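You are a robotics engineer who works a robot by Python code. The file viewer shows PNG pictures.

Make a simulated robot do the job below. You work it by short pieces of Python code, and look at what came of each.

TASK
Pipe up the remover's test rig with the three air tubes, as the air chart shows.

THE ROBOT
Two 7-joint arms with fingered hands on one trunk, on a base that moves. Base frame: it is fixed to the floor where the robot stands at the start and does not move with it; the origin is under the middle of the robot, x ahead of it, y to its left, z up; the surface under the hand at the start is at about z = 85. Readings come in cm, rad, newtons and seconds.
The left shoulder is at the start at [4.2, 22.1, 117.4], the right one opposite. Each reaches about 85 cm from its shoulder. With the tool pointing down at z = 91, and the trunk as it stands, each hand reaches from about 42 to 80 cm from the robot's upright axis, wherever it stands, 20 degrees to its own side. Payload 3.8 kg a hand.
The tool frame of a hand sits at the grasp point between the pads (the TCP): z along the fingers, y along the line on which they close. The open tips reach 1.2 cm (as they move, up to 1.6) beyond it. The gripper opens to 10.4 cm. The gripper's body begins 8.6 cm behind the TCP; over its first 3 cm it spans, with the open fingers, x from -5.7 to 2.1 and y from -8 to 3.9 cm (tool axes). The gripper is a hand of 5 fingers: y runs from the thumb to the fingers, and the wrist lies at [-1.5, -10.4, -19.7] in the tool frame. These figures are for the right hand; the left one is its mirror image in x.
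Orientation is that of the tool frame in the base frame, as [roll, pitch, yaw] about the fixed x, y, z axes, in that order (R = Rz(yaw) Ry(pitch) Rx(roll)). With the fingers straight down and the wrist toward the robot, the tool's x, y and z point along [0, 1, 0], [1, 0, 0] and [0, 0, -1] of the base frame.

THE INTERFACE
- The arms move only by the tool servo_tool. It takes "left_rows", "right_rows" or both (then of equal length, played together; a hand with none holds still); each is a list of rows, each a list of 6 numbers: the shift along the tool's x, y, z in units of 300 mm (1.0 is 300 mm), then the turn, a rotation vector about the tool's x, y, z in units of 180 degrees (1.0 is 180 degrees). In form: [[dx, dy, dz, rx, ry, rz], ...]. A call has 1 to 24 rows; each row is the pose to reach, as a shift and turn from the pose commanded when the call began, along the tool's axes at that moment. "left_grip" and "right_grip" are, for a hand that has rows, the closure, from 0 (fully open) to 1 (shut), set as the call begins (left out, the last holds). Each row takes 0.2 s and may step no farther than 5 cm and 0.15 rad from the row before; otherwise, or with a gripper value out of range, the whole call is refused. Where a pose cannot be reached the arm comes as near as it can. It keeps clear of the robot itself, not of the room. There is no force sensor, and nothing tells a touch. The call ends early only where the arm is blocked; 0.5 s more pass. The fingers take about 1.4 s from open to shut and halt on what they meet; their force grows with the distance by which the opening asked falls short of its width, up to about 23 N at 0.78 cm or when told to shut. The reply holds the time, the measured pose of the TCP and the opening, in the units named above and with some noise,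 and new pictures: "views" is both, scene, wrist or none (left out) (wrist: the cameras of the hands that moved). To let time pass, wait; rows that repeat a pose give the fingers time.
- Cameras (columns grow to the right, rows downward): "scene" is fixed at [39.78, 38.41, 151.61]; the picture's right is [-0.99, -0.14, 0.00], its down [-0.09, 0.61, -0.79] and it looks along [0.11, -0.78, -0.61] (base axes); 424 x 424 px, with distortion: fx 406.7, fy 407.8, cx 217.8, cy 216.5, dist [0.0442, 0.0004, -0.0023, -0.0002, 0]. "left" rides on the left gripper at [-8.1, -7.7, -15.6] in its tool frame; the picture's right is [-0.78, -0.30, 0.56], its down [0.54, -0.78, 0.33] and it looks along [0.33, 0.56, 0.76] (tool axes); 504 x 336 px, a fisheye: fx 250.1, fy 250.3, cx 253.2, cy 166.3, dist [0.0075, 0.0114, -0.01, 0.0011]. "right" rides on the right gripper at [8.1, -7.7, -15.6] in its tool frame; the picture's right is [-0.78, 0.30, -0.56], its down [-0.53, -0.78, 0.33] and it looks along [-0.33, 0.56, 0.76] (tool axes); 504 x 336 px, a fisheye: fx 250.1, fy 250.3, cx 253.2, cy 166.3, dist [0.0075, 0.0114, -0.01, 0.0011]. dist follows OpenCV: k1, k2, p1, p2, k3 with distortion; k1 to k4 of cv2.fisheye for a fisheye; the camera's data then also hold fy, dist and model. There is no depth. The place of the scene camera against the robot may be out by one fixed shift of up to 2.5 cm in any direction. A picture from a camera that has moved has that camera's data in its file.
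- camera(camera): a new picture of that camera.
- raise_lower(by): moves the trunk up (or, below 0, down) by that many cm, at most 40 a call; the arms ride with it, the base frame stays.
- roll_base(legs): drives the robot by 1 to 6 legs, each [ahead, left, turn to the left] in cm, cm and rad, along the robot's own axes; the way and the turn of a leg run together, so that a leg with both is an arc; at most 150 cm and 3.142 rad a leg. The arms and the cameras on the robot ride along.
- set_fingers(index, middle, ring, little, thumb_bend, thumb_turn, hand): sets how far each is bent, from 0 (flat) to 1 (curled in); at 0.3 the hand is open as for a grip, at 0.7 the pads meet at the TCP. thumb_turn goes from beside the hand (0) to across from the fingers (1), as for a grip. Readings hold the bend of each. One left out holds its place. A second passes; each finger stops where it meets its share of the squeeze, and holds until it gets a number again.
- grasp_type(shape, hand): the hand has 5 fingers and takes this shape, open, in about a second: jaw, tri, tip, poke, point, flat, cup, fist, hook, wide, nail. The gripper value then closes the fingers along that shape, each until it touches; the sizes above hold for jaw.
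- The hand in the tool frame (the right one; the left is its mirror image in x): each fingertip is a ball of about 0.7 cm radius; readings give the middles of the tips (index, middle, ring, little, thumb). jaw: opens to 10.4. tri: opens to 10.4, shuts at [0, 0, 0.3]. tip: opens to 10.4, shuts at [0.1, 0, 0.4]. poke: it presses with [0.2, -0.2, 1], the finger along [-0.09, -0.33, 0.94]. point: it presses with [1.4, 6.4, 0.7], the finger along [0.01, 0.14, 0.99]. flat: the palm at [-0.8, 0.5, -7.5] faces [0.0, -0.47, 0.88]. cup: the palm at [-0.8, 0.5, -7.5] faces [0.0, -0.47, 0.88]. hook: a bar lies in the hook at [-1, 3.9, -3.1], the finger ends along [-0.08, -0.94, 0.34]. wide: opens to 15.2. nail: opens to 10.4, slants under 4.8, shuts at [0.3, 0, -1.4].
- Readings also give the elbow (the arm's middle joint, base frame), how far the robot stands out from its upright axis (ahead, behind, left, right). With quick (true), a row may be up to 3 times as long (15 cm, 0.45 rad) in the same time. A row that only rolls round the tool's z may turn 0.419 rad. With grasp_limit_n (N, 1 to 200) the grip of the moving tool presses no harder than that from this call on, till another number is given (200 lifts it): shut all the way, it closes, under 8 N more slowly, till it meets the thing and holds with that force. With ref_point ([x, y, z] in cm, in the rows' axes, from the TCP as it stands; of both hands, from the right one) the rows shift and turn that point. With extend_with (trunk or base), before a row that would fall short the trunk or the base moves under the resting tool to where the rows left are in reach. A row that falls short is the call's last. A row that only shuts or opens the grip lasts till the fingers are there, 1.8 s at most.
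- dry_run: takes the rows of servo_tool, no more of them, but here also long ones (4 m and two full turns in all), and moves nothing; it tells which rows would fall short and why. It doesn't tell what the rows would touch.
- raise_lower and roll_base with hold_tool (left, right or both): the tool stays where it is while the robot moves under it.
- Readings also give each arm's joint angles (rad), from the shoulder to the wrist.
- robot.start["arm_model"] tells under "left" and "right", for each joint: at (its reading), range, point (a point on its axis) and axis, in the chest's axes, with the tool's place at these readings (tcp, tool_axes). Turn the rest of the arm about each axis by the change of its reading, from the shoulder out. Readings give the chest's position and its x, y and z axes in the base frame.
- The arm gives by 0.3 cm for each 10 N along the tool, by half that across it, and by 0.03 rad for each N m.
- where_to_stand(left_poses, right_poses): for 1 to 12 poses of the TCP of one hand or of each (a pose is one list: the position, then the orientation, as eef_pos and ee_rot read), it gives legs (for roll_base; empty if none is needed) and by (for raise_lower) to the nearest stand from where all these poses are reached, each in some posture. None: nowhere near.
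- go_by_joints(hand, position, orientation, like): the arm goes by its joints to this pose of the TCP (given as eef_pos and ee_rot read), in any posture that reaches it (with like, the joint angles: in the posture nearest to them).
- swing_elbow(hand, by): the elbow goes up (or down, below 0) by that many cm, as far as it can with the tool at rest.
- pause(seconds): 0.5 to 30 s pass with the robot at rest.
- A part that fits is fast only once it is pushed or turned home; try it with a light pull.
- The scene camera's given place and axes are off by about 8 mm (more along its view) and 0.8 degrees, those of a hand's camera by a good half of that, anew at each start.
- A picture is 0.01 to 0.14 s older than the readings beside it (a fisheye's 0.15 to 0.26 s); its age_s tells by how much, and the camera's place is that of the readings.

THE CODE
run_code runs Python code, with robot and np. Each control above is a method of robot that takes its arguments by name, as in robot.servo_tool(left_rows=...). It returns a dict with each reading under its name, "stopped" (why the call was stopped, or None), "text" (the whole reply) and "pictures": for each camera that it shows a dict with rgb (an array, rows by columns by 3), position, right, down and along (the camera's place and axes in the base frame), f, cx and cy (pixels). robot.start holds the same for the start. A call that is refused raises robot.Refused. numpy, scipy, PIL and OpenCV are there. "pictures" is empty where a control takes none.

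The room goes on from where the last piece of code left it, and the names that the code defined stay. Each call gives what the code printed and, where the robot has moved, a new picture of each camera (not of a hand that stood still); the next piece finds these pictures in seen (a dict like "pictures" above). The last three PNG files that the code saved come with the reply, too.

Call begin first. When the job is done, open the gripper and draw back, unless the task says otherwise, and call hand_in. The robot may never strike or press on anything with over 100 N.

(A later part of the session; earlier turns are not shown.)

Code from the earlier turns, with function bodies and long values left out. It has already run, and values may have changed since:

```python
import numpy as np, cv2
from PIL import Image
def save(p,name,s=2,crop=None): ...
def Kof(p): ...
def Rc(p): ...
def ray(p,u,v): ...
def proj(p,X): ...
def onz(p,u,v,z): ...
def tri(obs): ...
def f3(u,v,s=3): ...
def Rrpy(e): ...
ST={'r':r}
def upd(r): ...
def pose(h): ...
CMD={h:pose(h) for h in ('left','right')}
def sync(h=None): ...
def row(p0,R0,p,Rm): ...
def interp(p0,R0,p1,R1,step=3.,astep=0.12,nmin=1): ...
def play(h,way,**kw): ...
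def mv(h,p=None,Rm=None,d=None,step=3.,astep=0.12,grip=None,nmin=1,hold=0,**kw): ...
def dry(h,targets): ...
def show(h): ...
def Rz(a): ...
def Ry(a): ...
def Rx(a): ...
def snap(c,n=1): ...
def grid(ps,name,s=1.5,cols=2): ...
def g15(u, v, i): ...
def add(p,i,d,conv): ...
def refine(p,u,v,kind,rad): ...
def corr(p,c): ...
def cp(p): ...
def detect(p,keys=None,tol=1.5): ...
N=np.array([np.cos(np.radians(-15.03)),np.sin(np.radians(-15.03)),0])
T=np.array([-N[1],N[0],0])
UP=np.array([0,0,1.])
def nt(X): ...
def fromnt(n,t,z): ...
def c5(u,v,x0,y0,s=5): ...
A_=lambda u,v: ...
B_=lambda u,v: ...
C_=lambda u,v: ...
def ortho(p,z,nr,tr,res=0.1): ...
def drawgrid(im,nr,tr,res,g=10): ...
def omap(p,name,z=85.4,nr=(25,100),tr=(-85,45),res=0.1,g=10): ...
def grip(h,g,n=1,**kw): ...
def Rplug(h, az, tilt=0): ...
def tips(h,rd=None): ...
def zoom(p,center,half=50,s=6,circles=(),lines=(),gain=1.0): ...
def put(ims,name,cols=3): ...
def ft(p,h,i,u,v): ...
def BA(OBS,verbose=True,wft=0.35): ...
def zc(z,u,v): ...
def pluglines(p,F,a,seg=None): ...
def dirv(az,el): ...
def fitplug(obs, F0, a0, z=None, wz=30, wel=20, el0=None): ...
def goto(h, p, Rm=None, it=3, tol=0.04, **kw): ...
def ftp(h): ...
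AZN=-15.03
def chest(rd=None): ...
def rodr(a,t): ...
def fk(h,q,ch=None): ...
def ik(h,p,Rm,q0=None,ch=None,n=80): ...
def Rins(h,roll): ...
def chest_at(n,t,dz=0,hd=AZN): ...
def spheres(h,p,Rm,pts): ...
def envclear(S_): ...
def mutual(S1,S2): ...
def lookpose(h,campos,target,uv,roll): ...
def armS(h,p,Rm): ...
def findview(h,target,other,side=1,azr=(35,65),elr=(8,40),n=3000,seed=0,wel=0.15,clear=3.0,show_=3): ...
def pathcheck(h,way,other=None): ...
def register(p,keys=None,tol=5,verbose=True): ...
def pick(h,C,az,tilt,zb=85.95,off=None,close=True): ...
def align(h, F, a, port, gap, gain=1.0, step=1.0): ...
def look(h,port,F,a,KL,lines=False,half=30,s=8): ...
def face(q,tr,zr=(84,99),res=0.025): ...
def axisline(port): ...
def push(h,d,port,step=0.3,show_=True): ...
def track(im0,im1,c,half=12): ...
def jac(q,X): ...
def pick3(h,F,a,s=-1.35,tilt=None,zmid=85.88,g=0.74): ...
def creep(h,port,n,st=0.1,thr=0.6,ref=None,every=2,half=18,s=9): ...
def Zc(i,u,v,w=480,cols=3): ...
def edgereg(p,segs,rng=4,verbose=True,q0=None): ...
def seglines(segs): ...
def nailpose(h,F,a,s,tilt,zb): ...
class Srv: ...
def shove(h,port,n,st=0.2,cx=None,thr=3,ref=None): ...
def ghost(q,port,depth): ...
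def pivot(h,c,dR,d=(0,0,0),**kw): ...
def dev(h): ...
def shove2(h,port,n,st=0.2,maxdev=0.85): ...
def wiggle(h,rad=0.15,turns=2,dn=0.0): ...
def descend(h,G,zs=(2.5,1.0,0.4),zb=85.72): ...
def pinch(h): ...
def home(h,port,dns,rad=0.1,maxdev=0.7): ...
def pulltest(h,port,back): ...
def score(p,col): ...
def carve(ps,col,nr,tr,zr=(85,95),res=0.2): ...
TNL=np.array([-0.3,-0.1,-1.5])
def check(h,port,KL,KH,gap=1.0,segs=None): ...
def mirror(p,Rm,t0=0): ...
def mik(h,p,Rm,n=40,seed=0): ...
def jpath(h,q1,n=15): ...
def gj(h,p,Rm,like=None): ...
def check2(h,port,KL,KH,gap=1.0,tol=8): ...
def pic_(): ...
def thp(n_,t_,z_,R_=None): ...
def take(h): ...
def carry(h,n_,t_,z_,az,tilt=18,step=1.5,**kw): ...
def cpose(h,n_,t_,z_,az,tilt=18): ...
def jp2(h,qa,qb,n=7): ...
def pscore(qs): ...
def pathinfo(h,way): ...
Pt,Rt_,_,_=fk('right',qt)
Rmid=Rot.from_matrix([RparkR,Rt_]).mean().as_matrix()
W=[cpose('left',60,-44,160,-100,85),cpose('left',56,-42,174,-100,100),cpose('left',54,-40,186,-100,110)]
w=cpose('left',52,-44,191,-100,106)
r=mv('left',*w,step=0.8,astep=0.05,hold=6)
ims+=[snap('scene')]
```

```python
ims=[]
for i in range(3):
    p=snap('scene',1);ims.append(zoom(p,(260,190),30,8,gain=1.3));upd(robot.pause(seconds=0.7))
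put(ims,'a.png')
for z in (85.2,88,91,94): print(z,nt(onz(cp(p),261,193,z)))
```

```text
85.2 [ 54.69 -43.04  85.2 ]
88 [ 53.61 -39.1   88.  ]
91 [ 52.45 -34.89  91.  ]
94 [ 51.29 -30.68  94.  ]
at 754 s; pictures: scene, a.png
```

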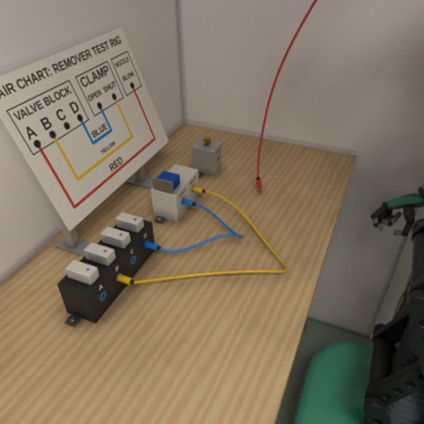

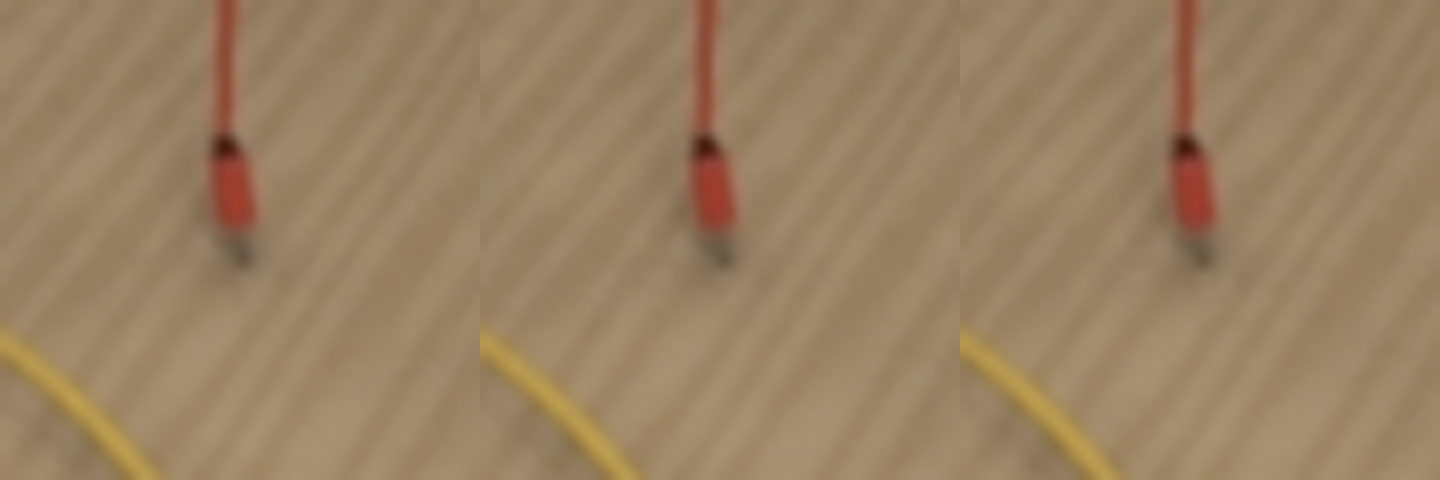

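```python
ims=[]
for w in (cpose('left',45,-44,191,-100,106),cpose('left',42,-42,188,-100,104),cpose('left',42,-38,184,-100,102)):
    r=mv('left',*w,step=0.7,astep=0.05,hold=6);p=snap('scene');ims.append(np.hstack([p['rgb'],zoom(p,(268,190),53,4,gain=1.3)[0]]))
    if r.get('bad'): break
Image.fromarray(np.vstack(ims)).save('a.png');ftp('left')
```

```text
w 0.6 tips [-0.41  0.9  -1.41  0.86 -0.28 -5.89 -0.29 -1.31 -1.47] bend [0.75, 1.0, 1.0, 1.0, 0.5, 1.0]
at 765 s; pictures: scene, left, a.png
```

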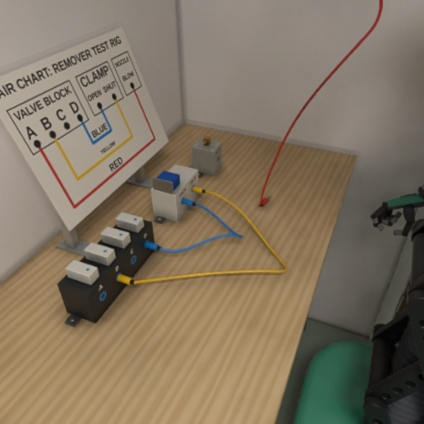

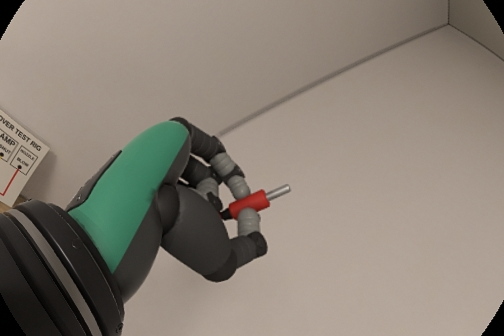

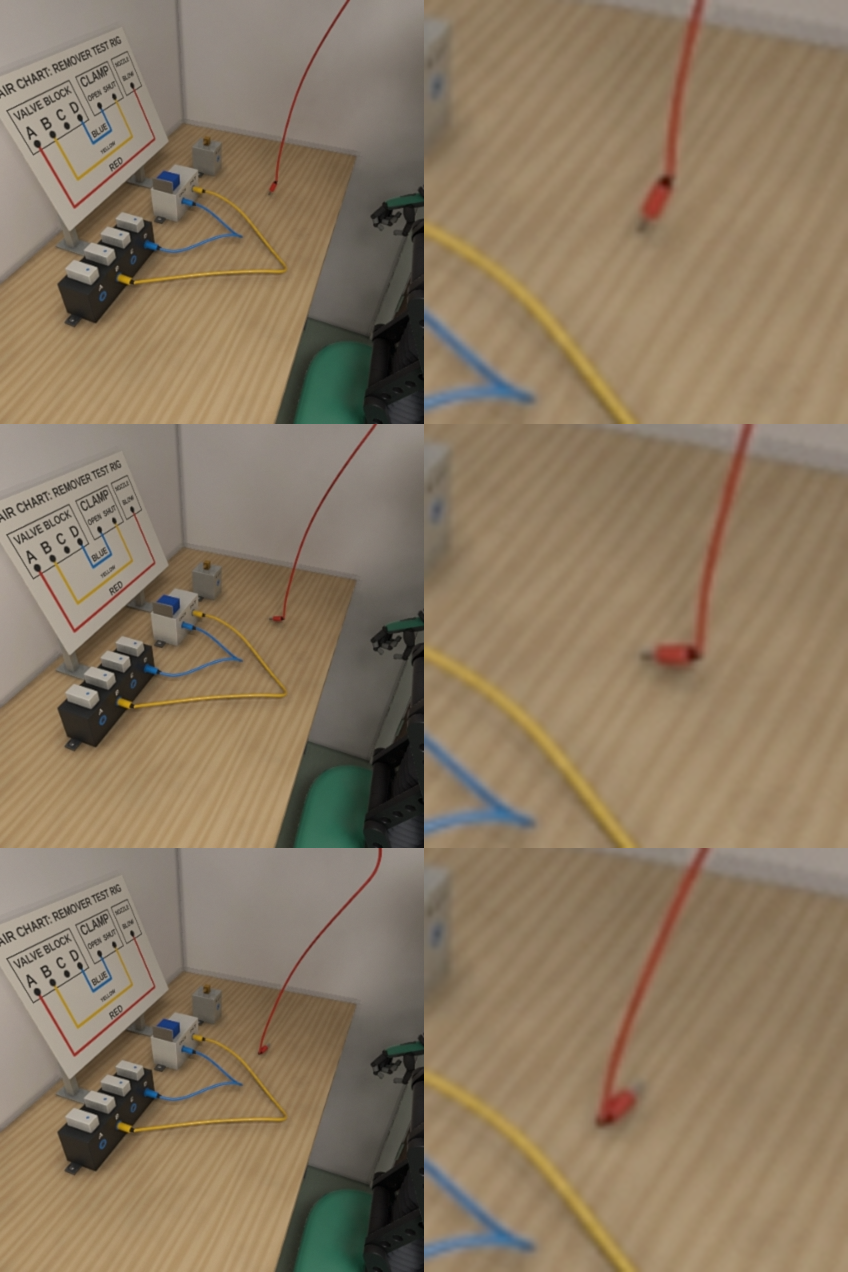

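```python
for az,tl,n_,t_,z_ in ((-130,100,44,-44,189),(-145,100,42,-44,188),(-160,100,40,-42,187),(-145,90,42,-44,186)):
    w=cpose('left',n_,t_,z_,az,tl);pathinfo('left',[w]);print(dry('left',[w])[:200])
```

```text
[ 43.45 -45.43 188.97] [ -0.     0.28  26.66 -47.34] end tmin -47.3 [ 2.22 -0.12 -0.64  0.7   1.81 -0.89  1.48] elb [ 30.87  -9.17 156.69]
every row is in reach
left fingertips at the last pose, as now bent (base frame): [[31.7, -54.7, 189.1], [33.5, -50.7, 187.2], [33.6, -50.4, 185.4], [33.7, -50.1, 184.2], [30.1, -53.2, 189.0]]
[ 41.09 -45.24 187.97] [ -0.     0.18  26.72 -47.28] end tmin -47.3 [ 2.22 -0.22 -0.46  0.51  1.98 -1.05  1.21] elb [ 30.32 -11.5  156.52]
every row is in reach
left fingertips at the last pose, as now bent (base frame): [[29.6, -54.3, 188.2], [32.3, -50.9, 186.2], [32.5, -50.7, 184.4], [32.7, -50.4, 183.2], [28.4, -52.5, 188.1]]
[ 38.81 -42.96 186.97] [ -0.24   0.1   28.5  -45.5 ] end tmin -45.5 [ 2.32 -0.3  -0.22  0.19  2.07 -1.32  0.97] elb [ 27.75 -13.08 158.38]
every row is in reach
left fingertips at the last pose, as now bent (base frame): [[27.9, -52.0, 187.2], [31.5, -49.4, 185.2], [31.7, -49.2, 183.4], [31.9, -49.0, 182.2], [27.2, -49.9, 187.1]]
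[ 41.11 -45.21 185.7 ] [ -0.14   0.12  26.75 -47.25] end tmin -47.2 [ 2.38 -0.28 -0.41  0.19  1.97 -1.25  0.98] elb [ 26.5  -13.08 159.41]
every row is in reach
left fingertips at the last pose, as now bent (base frame): [[29.6, -54.3, 186.1], [32.5, -50.8, 184.9], [33.0, -50.3, 183.2], [33.3, -50.0, 182.1], [28.4, -52.5, 186.0]]
at 765 s; pictures: scene
```

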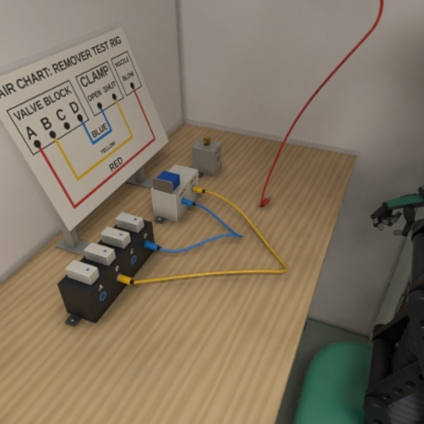

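```python
ims=[]
for w in (cpose('left',44,-43,189,-125,104),cpose('left',43,-44,188,-145,102)):
    r=mv('left',*w,step=0.7,astep=0.05,hold=8);p=snap('scene');ims.append(np.hstack([p['rgb'],zoom(p,(268,190),53,4,gain=1.3)[0]]))
    if r.get('bad'): break
Image.fromarray(np.vstack(ims)).save('a.png');ftp('left')
```

```text
w 0.57 tips [-0.43  0.87 -1.29  0.86 -0.28 -5.89 -0.29 -1.31 -1.47] bend [0.75, 1.0, 1.0, 1.0, 0.5, 1.0]
at 773 s; pictures: scene, left, a.png
```

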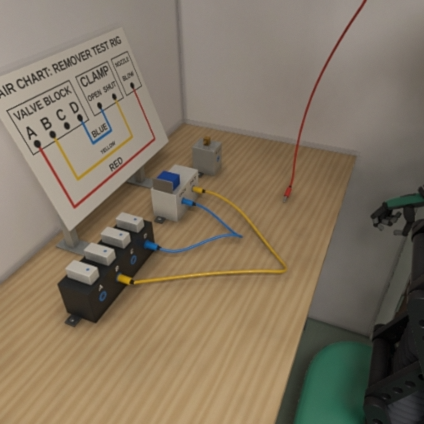

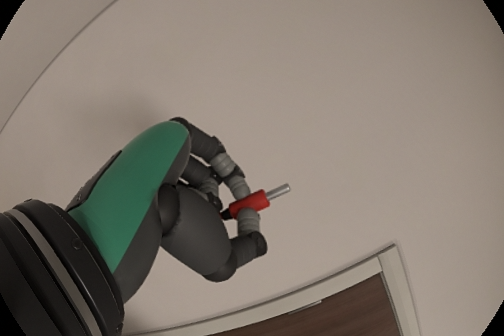

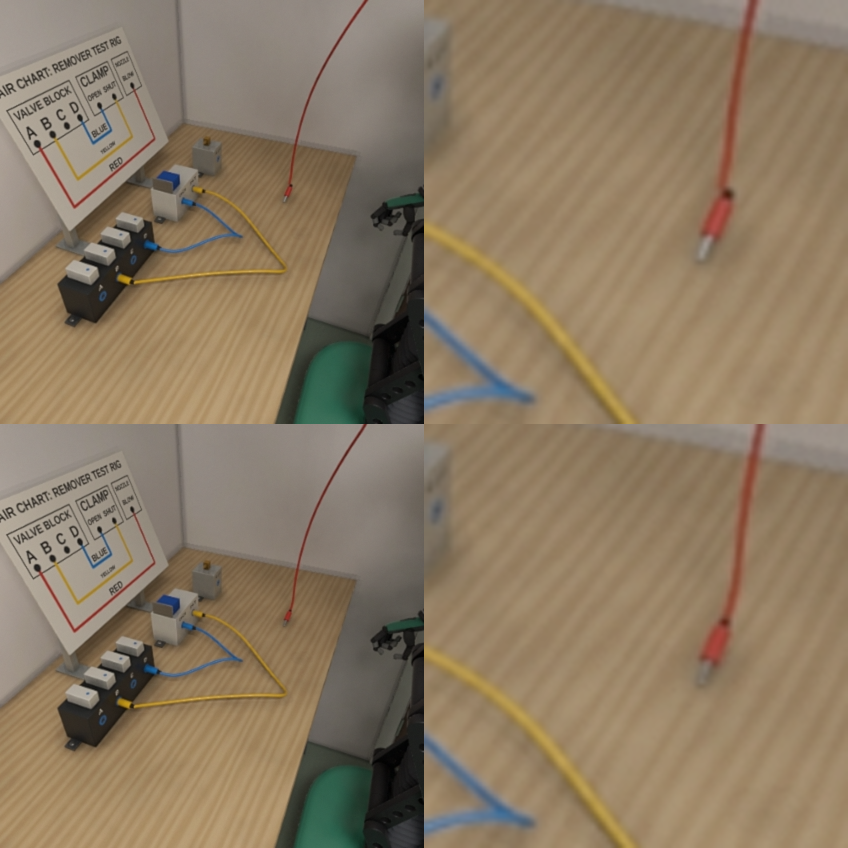

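```python
def stages(ws,h='left',c=(268,200),step=0.9):
    ims=[]
    for w in ws:
        r=mv(h,*w,step=step,astep=0.06,hold=6);p=snap('scene');ims.append(np.vstack([p['rgb'],zoom(p,c,53,4,gain=1.3)[0]]))
        if r.get('bad'): break
    Image.fromarray(np.hstack(ims)).save('a.png');ftp(h)
stages([cpose('left',45,-43,183,-145,100),cpose('left',47,-40,178,-145,98),cpose('left',50,-33,173,-145,95)])
```

```text
w 0.59 tips [-0.38  0.88 -1.39  0.86 -0.28 -5.89 -0.33 -1.28 -1.49] bend [0.75, 1.0, 1.0, 1.0, 0.5, 1.0]
at 783 s; pictures: scene, left, a.png
```

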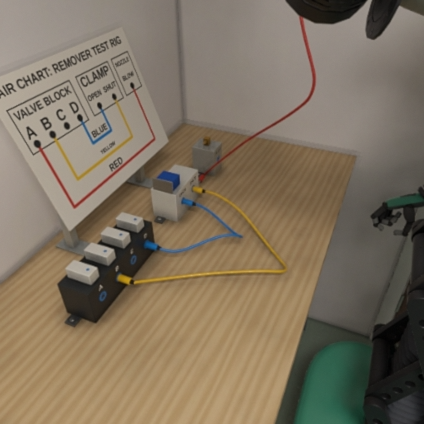

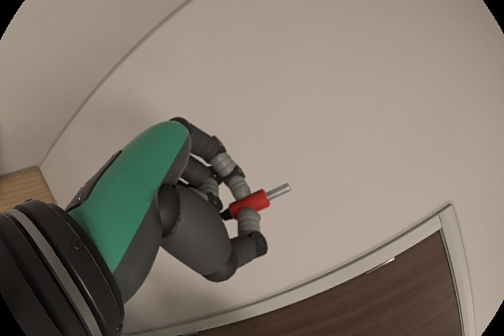

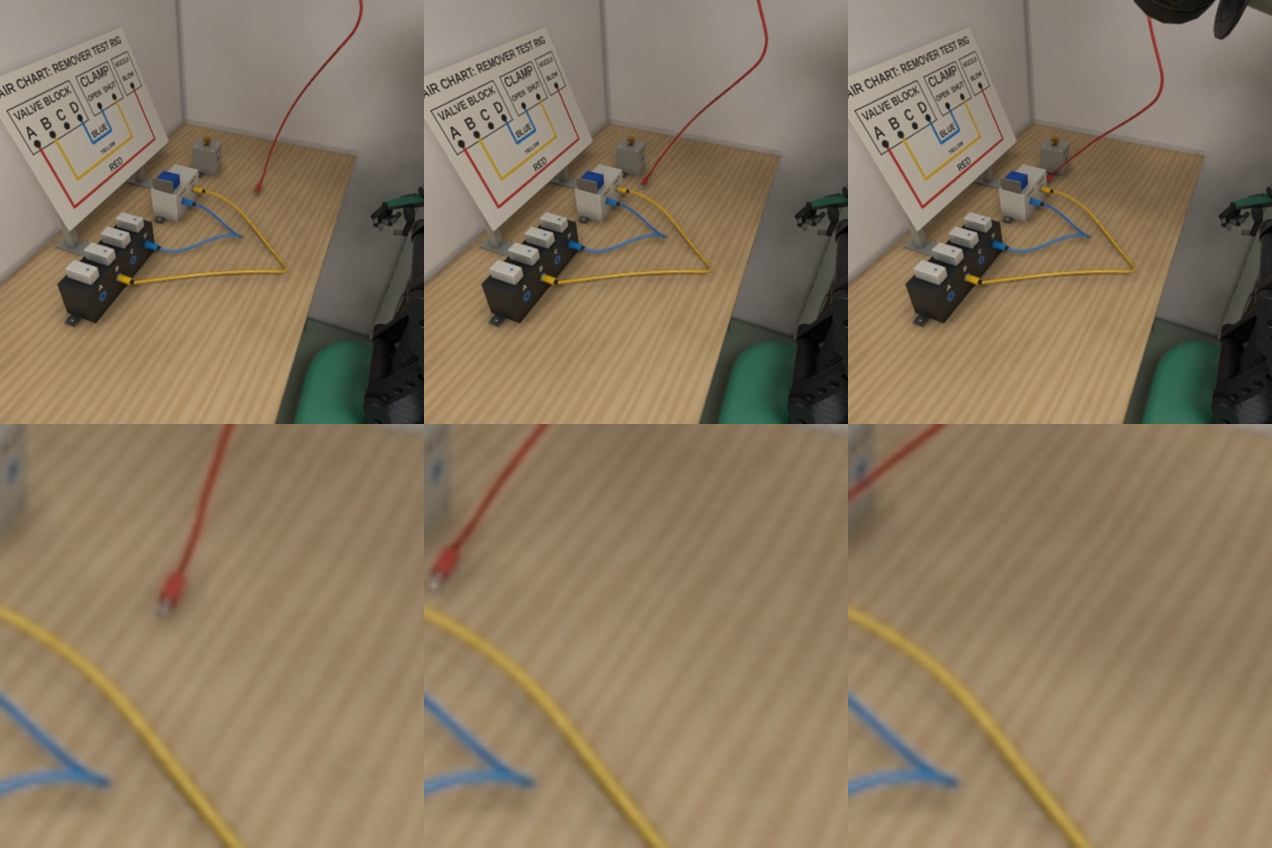

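```python
W=[cpose('left',42,-35,176,-140,95),cpose('left',35,-35,176,-135,95),cpose('left',36,-26,171,-130,92)]
pathinfo('left',W);print(dry('left',W)[:300])
stages(W,c=(240,190))
```

```text
[ 41.21 -36.3  175.83] [ -0.     0.66  35.71 -38.29] end tmin -38.3 [ 1.75  0.26 -0.62  1.45  1.93 -0.94  1.5 ] elb [ 37.18   1.95 144.78]
[ 34.33 -36.37 175.83] [ -0.     0.71  35.7  -38.3 ] end tmin -38.3 [ 1.79  0.36 -0.63  1.73  1.73 -0.88  1.87] elb [ 36.15   4.77 145.75]
[ 35.45 -27.41 170.75] [ -0.     0.57  38.7  -35.3 ] end tmin -29.3 [ 1.57  0.59 -0.44  1.95  1.8  -1.01  1.82] elb [ 34.37  11.25 140.03]
every row is in reach
left fingertips at the last pose, as now bent (base frame): [[28.5, -35.2, 171.2], [30.5, -31.0, 169.8], [30.7, -30.6, 168.1], [30.9, -30.1, 167.0], [26.9, -33.7, 171.1]]
w 0.58 tips [-0.38  0.88 -1.39  0.86 -0.28 -5.89 -0.33 -1.28 -1.49] bend [0.75, 1.0, 1.0, 1.0, 0.5, 1.0]
at 794 s; pictures: scene, left, a.png
```

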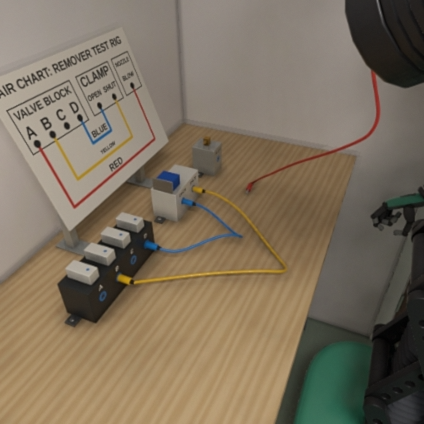

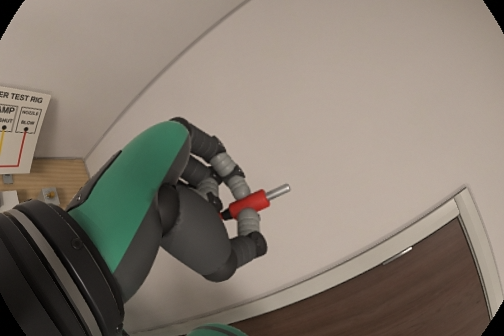

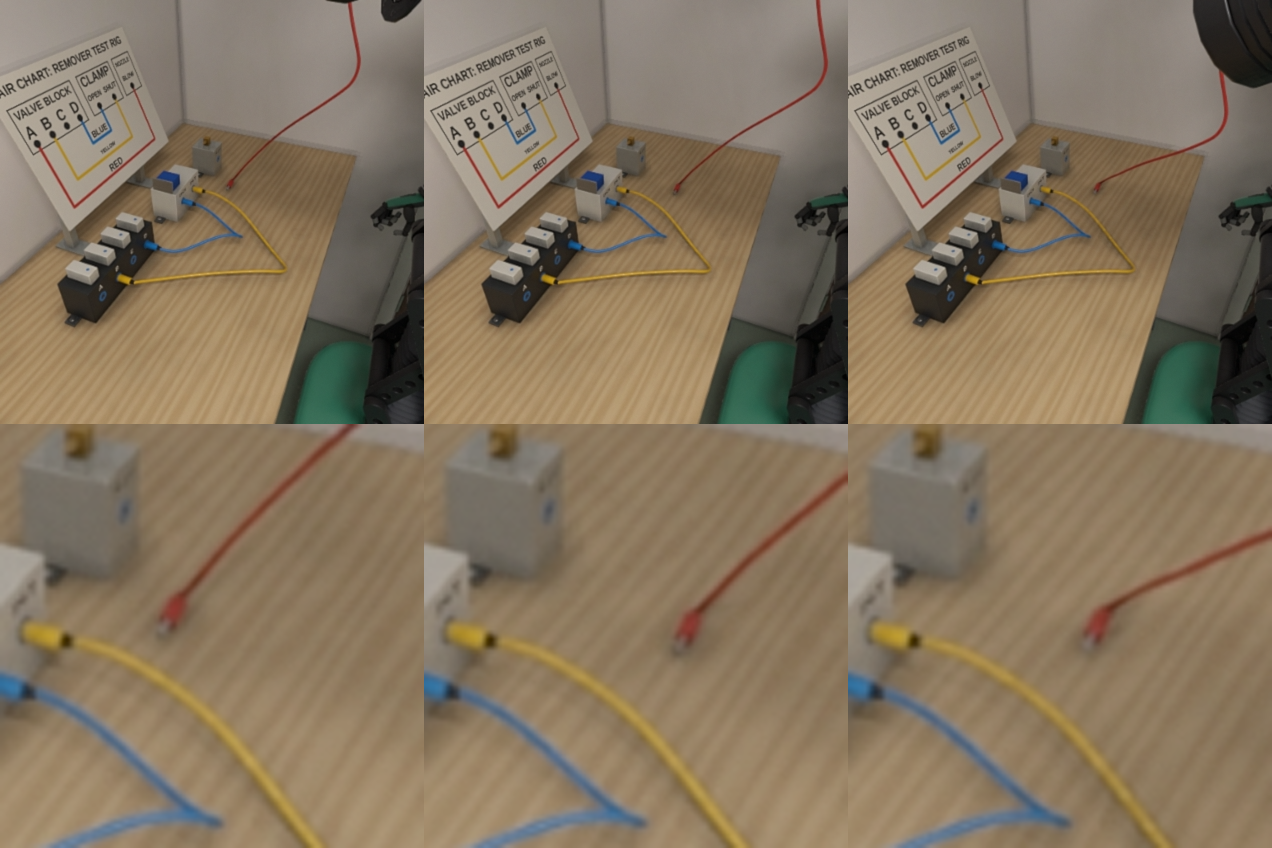

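```python
W=[cpose('left',36,-15,165,-122,86),cpose('left',37,-6,157,-115,78),cpose('left',40,-1,148,-108,70)]
pathinfo('left',W);print(dry('left',W)[:300])
stages(W,c=(250,190))
```

```text
[ 35.67 -16.44 164.6 ] [ -0.     0.42  35.47 -26.55] end tmin -18.3 [ 1.34  1.1  -0.3   2.1   2.16 -1.    1.55] elb [ 23.53  21.8  136.96]
[ 36.86  -7.4  156.39] [ -0.     0.36  28.37 -16.02] end tmin -9.2 [ 0.72  1.02  0.36  2.16  2.08 -1.34  1.39] elb [ 20.8   21.6  128.39]
[ 40.03  -2.31 147.21] [-0.    0.32 25.85 -7.55] end tmin -4.2 [ 0.32  0.94  0.64  2.2   1.96 -1.45  1.14] elb [ 16.34  20.77 123.06]
every row is in reach
left fingertips at the last pose, as now bent (base frame): [[38.9, -11.8, 148.1], [39.2, -7.0, 148.5], [39.4, -5.9, 147.1], [39.6, -5.1, 146.2], [36.9, -11.0, 148.0]]
w 0.55 tips [-0.38  0.88 -1.39  0.86 -0.28 -5.89 -0.33 -1.28 -1.49] bend [0.75, 1.0, 1.0, 1.0, 0.5, 1.0]
at 807 s; pictures: scene, left, a.png
```

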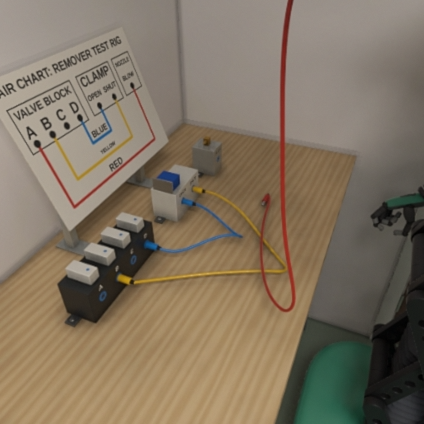

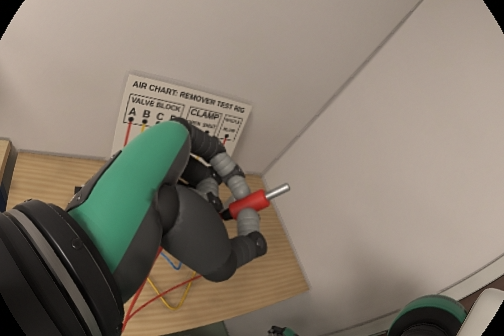

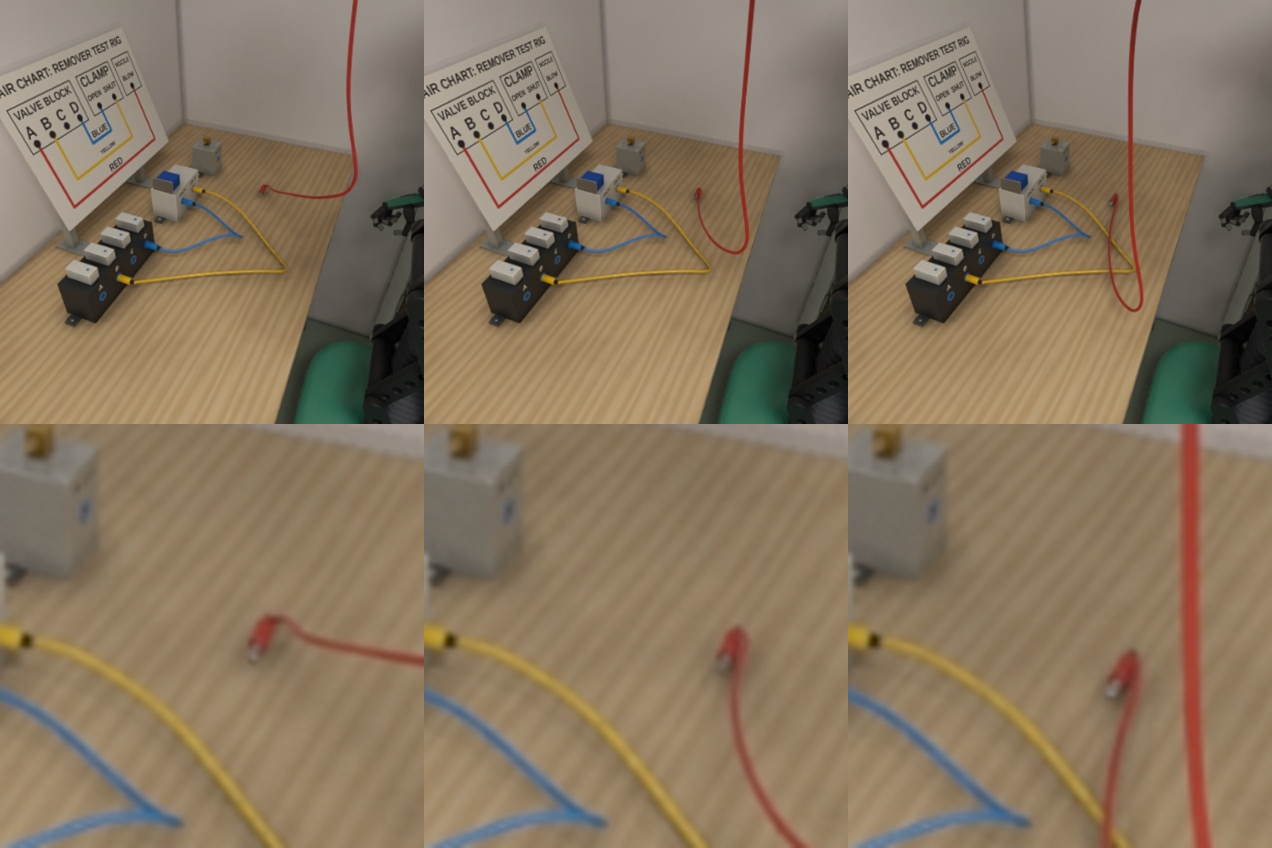

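```python
c0=CMD['left']
r=upd(robot.raise_lower(by=-8,hold_tool='left'));print(r['stopped'],r['chest position']);show('left')
r=upd(robot.roll_base(legs=[[0,26.2,-0.004]],hold_tool='left'));print(r['stopped'],r['robot x, y, heading'],nt([*r['robot x, y, heading'][:2],0]));show('left');sync();ftp('left')
```

```text
None [-0.9, -26.63, 129.64]
left pos [ 37.73 -12.66 147.34] err [-0.33 -0.05  0.13] rot err [-0.06  0.26  0.08] w 0.54 q [1.567, 1.766, -0.782, 2.054, 2.571, -1.052, 0.895] elbow [12.61, 22.67, 131.77]
None [7.79, -2.76, -0.263] [ 8.24 -0.65  0.  ]
left pos [ 37.59 -13.58 147.42] err [-0.47 -0.97  0.21] rot err [0.1  0.37 0.05] w 0.55 q [1.815, 0.946, -0.89, 2.272, 1.562, -1.0, 2.019] elbow [38.73, 35.08, 134.84]
w 0.55 tips [-0.38  0.88 -1.39  0.86 -0.28 -5.89 -0.33 -1.28 -1.49] bend [0.75, 1.0, 1.0, 1.0, 0.5, 1.0]
at 815 s; pictures: scene, right, left
```

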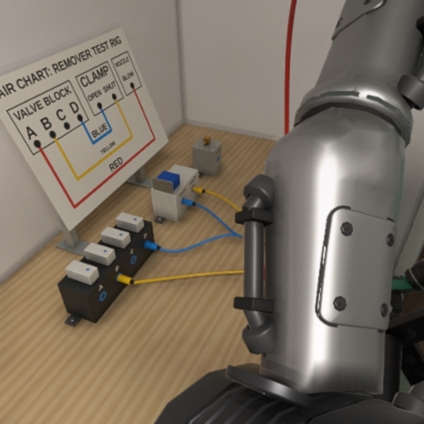

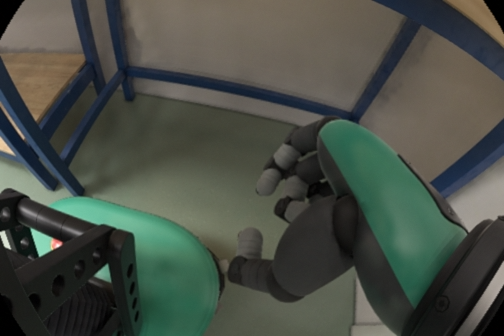

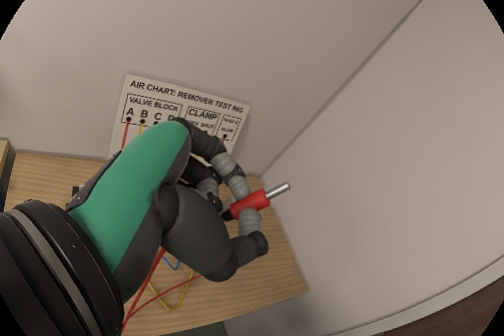

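```python
Rh=Rplug('right',40,20)
W=[(fromnt(20,-34,78),Rt_),(fromnt(24,-40,94),Rmid),(fromnt(36,-44,104),Rmid),(fromnt(52,-48,102),Rh)]
print(dry('right',W));pathcheck('right',W)
for w in W:
    r=mv('right',*w,step=3.5)
    if r.get('bad'): break
show('right');mv('right',hold=2)
vr=snap('right',2);save(vr,'r.png',2.5);omap(cp(vr),'om.png',z=85.9,nr=(28,80),tr=(-65,10),res=0.07,g=5)
```

```text
every row is in reach
right fingertips at the last pose, as now bent (base frame): [[38.9, -61.5, 103.4], [35.7, -61.0, 106.1], [34.2, -61.9, 106.3], [33.1, -62.7, 106.6], [36.3, -58.4, 103.5]]
path: ikerr 0.00 margin 0.21 env 6.4 mutual 41.1
right pos [ 37.95 -59.66 102.08] err [0.18 0.18 0.08] rot err [-0.25  0.17 -0.15] w 2.56 q [-0.403, 1.011, 0.52, 1.955, 0.909, -1.077, 0.827] elbow [-6.55, -48.03, 114.49]
at 823 s; pictures: scene, right, r.png, om.png
```

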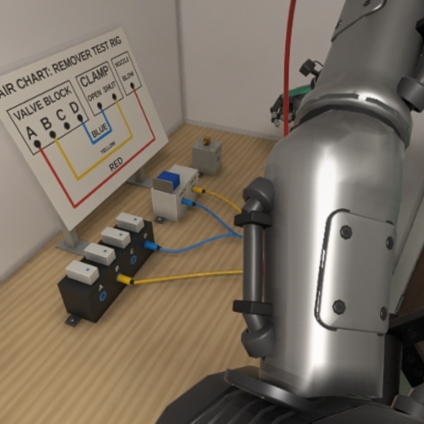

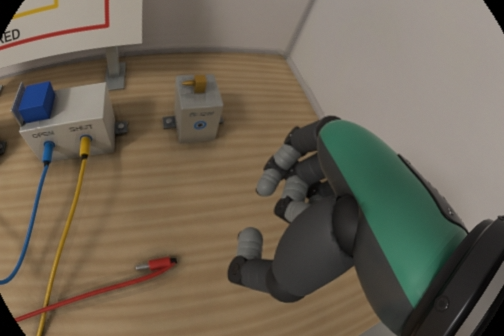

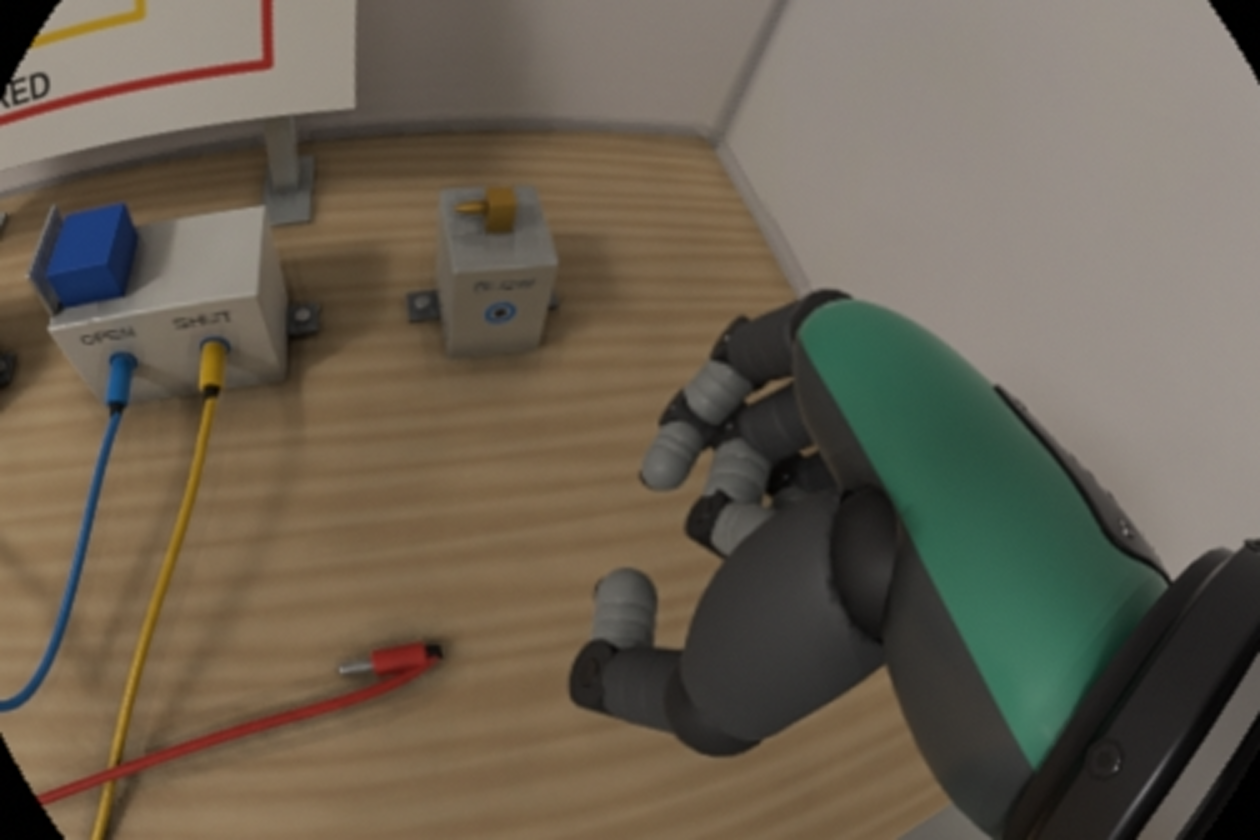

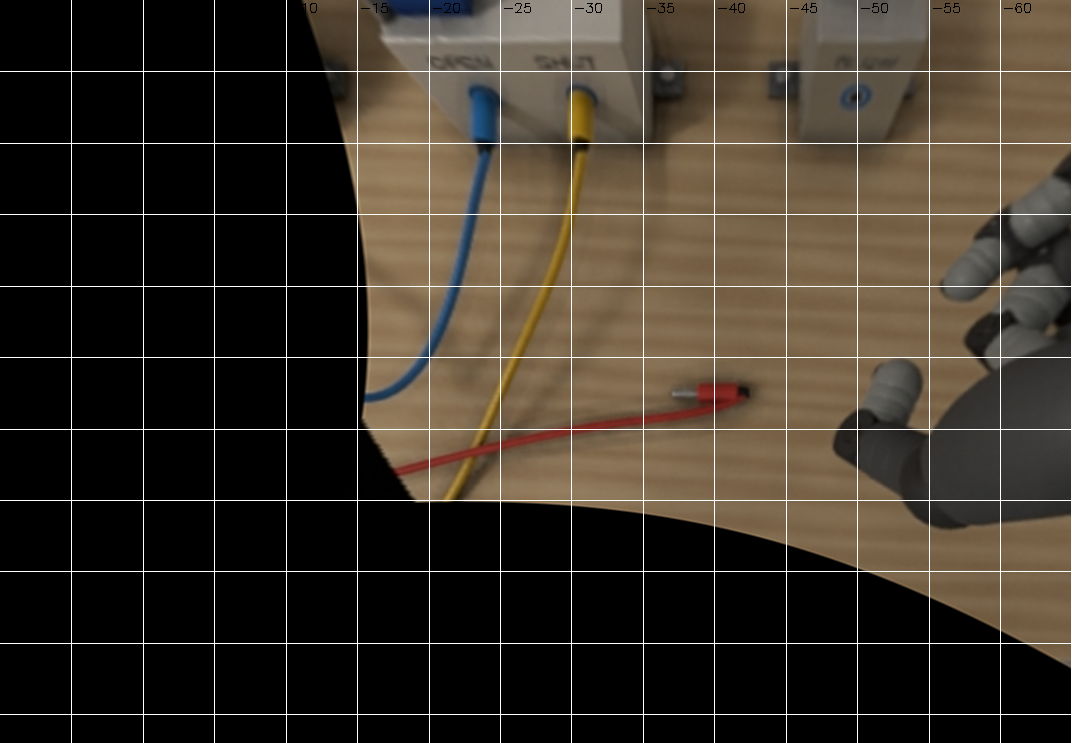

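```python
def aim(h,cams,target,uvs,minclear=6):
    o='left' if h=='right' else 'right';P,Ro,pts,_=fk(o,ST['r'][o+'_joint angles']);oth=spheres(o,P,Ro,pts);q0=np.array(ST['r'][h+'_joint angles']);out=[]
    for cam in cams:
      for uv in uvs:
        for roll in np.arange(-3.1,3.1,0.25):
            p,Rm=lookpose(h,cam,target,uv,roll);q,e,mg,pts=ik(h,p,Rm,q0,n=40);S_=spheres(h,p,Rm,pts)
            if e<0.1 and mg>0.25 and envclear(S_)>5 and mutual(S_,oth)>minclear: out.append((np.abs(q-q0).max(),p,Rm,mg,roll,q))
    out.sort(key=lambda b:b[0])
    for b in out[:3]: print('%.2f'%b[0],nt(b[1]),'mg %.2f roll %.2f'%b[3:5],b[5])
    return out
o=aim('right',[fromnt(42,-32,125),fromnt(50,-35,120)],fromnt(42,-12,85),[(150,168)])
pathcheck('right',[o[0][1:3]]);print(dry('right',[o[0][1:3]])[:200])
RiL=rodr(N,np.radians(-25))@Rplug('left',AZN-1,21)
WL=[cpose('left',43,3,135,-105,60),cpose('left',45,10,124,-95,50),cpose('left',47,15,112,-80,36),cpose('left',53,15,101,-55,25),(fromnt(60,11,93)-RiL@TNL,RiL)]
pathinfo('left',WL);print(dry('left',WL)[:200])
```

```text
0.65 [ 40.02 -31.32 107.06] mg 0.32 roll 1.90 [-0.47  1.12  0.63  2.19  1.56 -1.5   0.74]
0.72 [ 41.92 -31.56 106.94] mg 0.41 roll 1.65 [-0.39  1.18  0.52  2.1   1.63 -1.42  0.46]
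0.83 [ 43.82 -31.36 107.04] mg 0.50 roll 1.40 [-0.27  1.28  0.36  2.02  1.73 -1.33  0.19]
path: ikerr 0.00 margin 0.32 env 14.0 mutual 30.4
every row is in reach
right fingertips at the last pose, as now bent (base frame): [[32.7, -41.9, 107.2], [30.8, -43.9, 110.5], [29.9, -45.5, 110.5], [29.4, -46.7, 110.6], [29.3, -40.6, 109.3]]
[ 43.1    1.85 133.99] [-0.    0.05 26.3  -3.94] end tmin -0.1 [ 1.53  1.23 -0.95  2.47  1.46 -0.89  1.8 ] elb [ 22.45  48.33 129.91]
[ 45.27   9.08 122.81] [-6.72  0.   26.43  1.7 ] end tmin 7.0 [ 1.31  1.52 -1.04  2.51  1.2  -0.82  1.78] elb [ 14.64  50.7  129.27]
[ 47.36  14.46 110.61] [-8.99  0.   18.34  8.33] end tmin 10.1 [ 1.05  1.45 -1.17  2.51  0.66 -1.07  2.01] elb [ 16.03  50.37 126.85]
[53.34 14.84 99.51] [-1.85  0.   10.62  4.96] end tmin 5.0 [ 0.82  0.91 -1.18  2.23  0.29 -1.63  2.18] elb [ 25.36  42.93 115.65]
[60.26 10.45 91.59] [-0.    0.27  2.64  3.2 ] end tmin 3.2 [ 0.6   0.36 -0.77  1.64  0.27 -1.74  2.44] elb [ 27.15  30.   106.59]
left hand would fall short: row 2, 3, 4, 5 (row 2: joint 4 at its end (1 is at the shoulder); short by 9.7 cm and 0.175 rad; another posture of the arm reaches the last pose; with extend_with the robo
at 823 s; pictures: scene
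```

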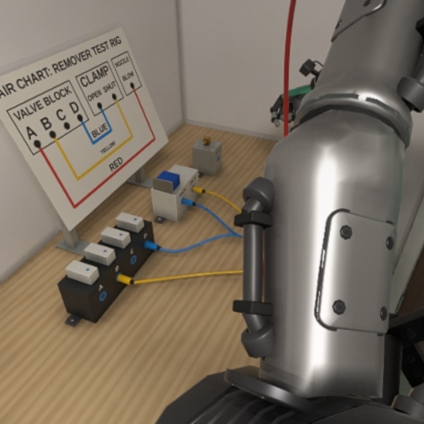

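```python
mv('right',*o[0][1:3],step=3)
WL=[cpose('left',44,3,135,-125,52),cpose('left',47,10,124,-130,36),cpose('left',50,15,112,-120,22),cpose('left',55,16,101,-75,18),(fromnt(60,11,93)-RiL@TNL,RiL)]
pathinfo('left',WL);txt=dry('left',WL);print(txt[:200])
def stages2(ws,h='left',step=1.2):
    ims=[];o_='left' if h=='right' else 'right'
    for w in ws:
        r=mv(h,*w,step=step,astep=0.07,hold=4);ims.append(snap(o_))
        if r.get('bad'): break
    grid(ims,'a.png',1.2,min(3,len(ims)));ftp(h);return ims
if txt.startswith('every'): ims=stages2(WL[:3])
```

```text
[ 43.75   2.03 133.84] [-0.    0.24 24.12 -3.92] end tmin -0.0 [ 1.43  1.08 -0.86  2.21  1.84 -1.01  1.16] elb [ 26.11  46.24 128.37]
[ 46.82   9.38 122.61] [-0.    0.31 22.68  1.76] end tmin 7.1 [ 1.19  1.22 -0.85  2.18  1.8  -1.07  0.7 ] elb [ 22.1   48.27 126.09]
[ 50.02  14.7  110.5 ] [-0.    0.27 19.26  8.4 ] end tmin 11.6 [ 1.03  1.32 -0.99  2.24  1.35 -0.95  0.79] elb [ 19.23  49.27 125.16]
[55.18 15.9  99.48] [-0.    0.24 10.63  6.05] end tmin 6.0 [ 0.86  1.   -1.14  2.16  0.47 -1.36  1.77] elb [ 24.37  44.76 117.92]
[60.26 10.45 91.59] [-0.    0.27  2.64  3.2 ] end tmin 3.2 [ 0.61  0.37 -0.78  1.64  0.28 -1.74  2.45] elb [ 27.27  30.2  106.81]
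every row is in reach
left fingertips at the last pose, as now bent (base frame): [[61.1, -4.0, 92.4], [58.6, -2.8, 96.3], [56.9, -2.4, 96.3], [55.7, -2.1, 96.4], [60.5, -5.9, 93.4]]
w 0.55 tips [-0.38  0.88 -1.39  0.86 -0.28 -5.89 -0.33 -1.28 -1.49] bend [0.75, 1.0, 1.0, 1.0, 0.5, 1.0]
at 835 s; pictures: scene, right, left, a.png
```

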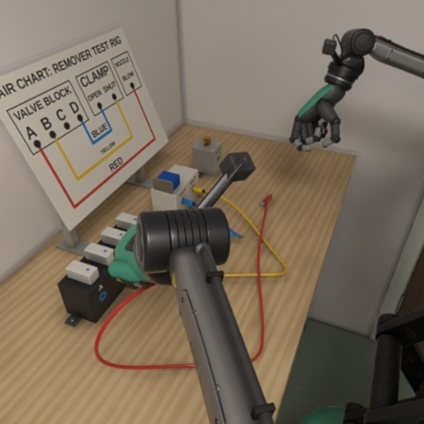

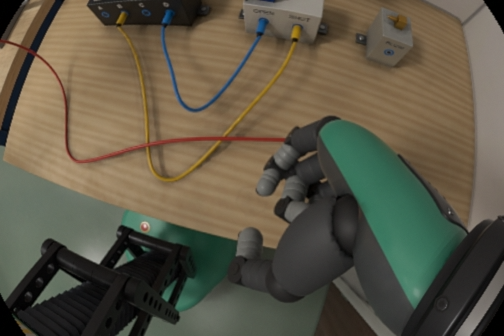

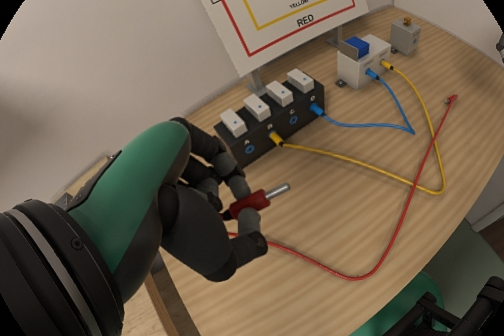

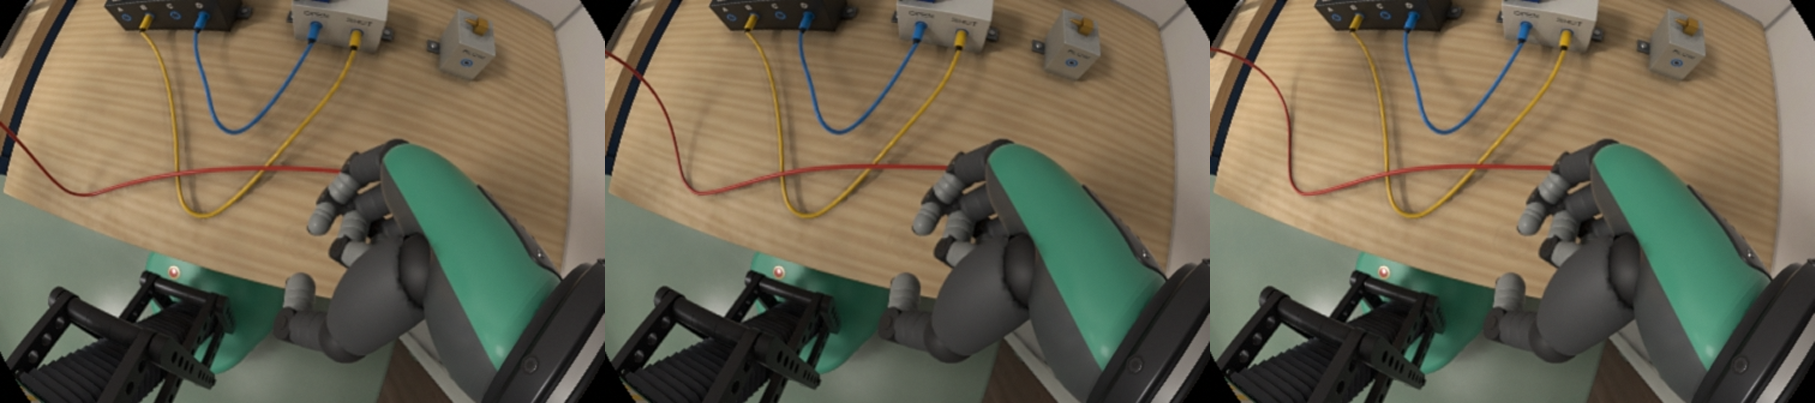

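```python
mv('left',*cpose('left',52,14,118,-122,28),step=1.5)
F2=fromnt(52.5,-38.9,85.92);a2=T.copy()
G,Rg=nailpose('right',F2,dirv(np.radians(60),0),-1.6,18,85.75)
W=[(G+10*UP-2*T+2*N,Rg),(G+5*UP+3*N-1*T,Rg)];pathinfo('right',W);print(dry('right',W)[:100])
for w in W: mv('right',*w,step=2.5)
mv('right',hold=2);show('right')
v=snap('right',3);Z=[zoom(v,F2,60,8,gain=1.3)];put(Z,'a.png');omap(cp(v),'om.png',z=85.9,nr=(44,62),tr=(-50,-28),res=0.025,g=2)
```

```text
[ 54.24 -42.26  94.27] [ -0.     0.38   5.43 -55.68] end tmin -54.0 [-0.2   1.01  0.14  1.78  1.04 -0.87  0.45] elb [  9.31 -47.47 113.94]
[ 55.24 -41.26  89.27] [ -0.     0.79   0.43 -53.32] end tmin -52.5 [-0.11  0.93 -0.01  1.67  0.97 -0.79  0.43] elb [ 10.56 -46.04 111.85]
every row is in reach
right fingertips at the last pose, as now bent (base frame): [[44.3, -55.3, 90
right pos [ 42.69 -54.    89.3 ] err [0.04 0.18 0.03] rot err [-0.02 -0.02  0.09] w 2.56 q [-0.108, 0.953, -0.023, 1.674, 0.976, -0.773, 0.445] elbow [-2.04, -47.69, 112.04]
at 841 s; pictures: scene, right, left, a.png, om.png
```

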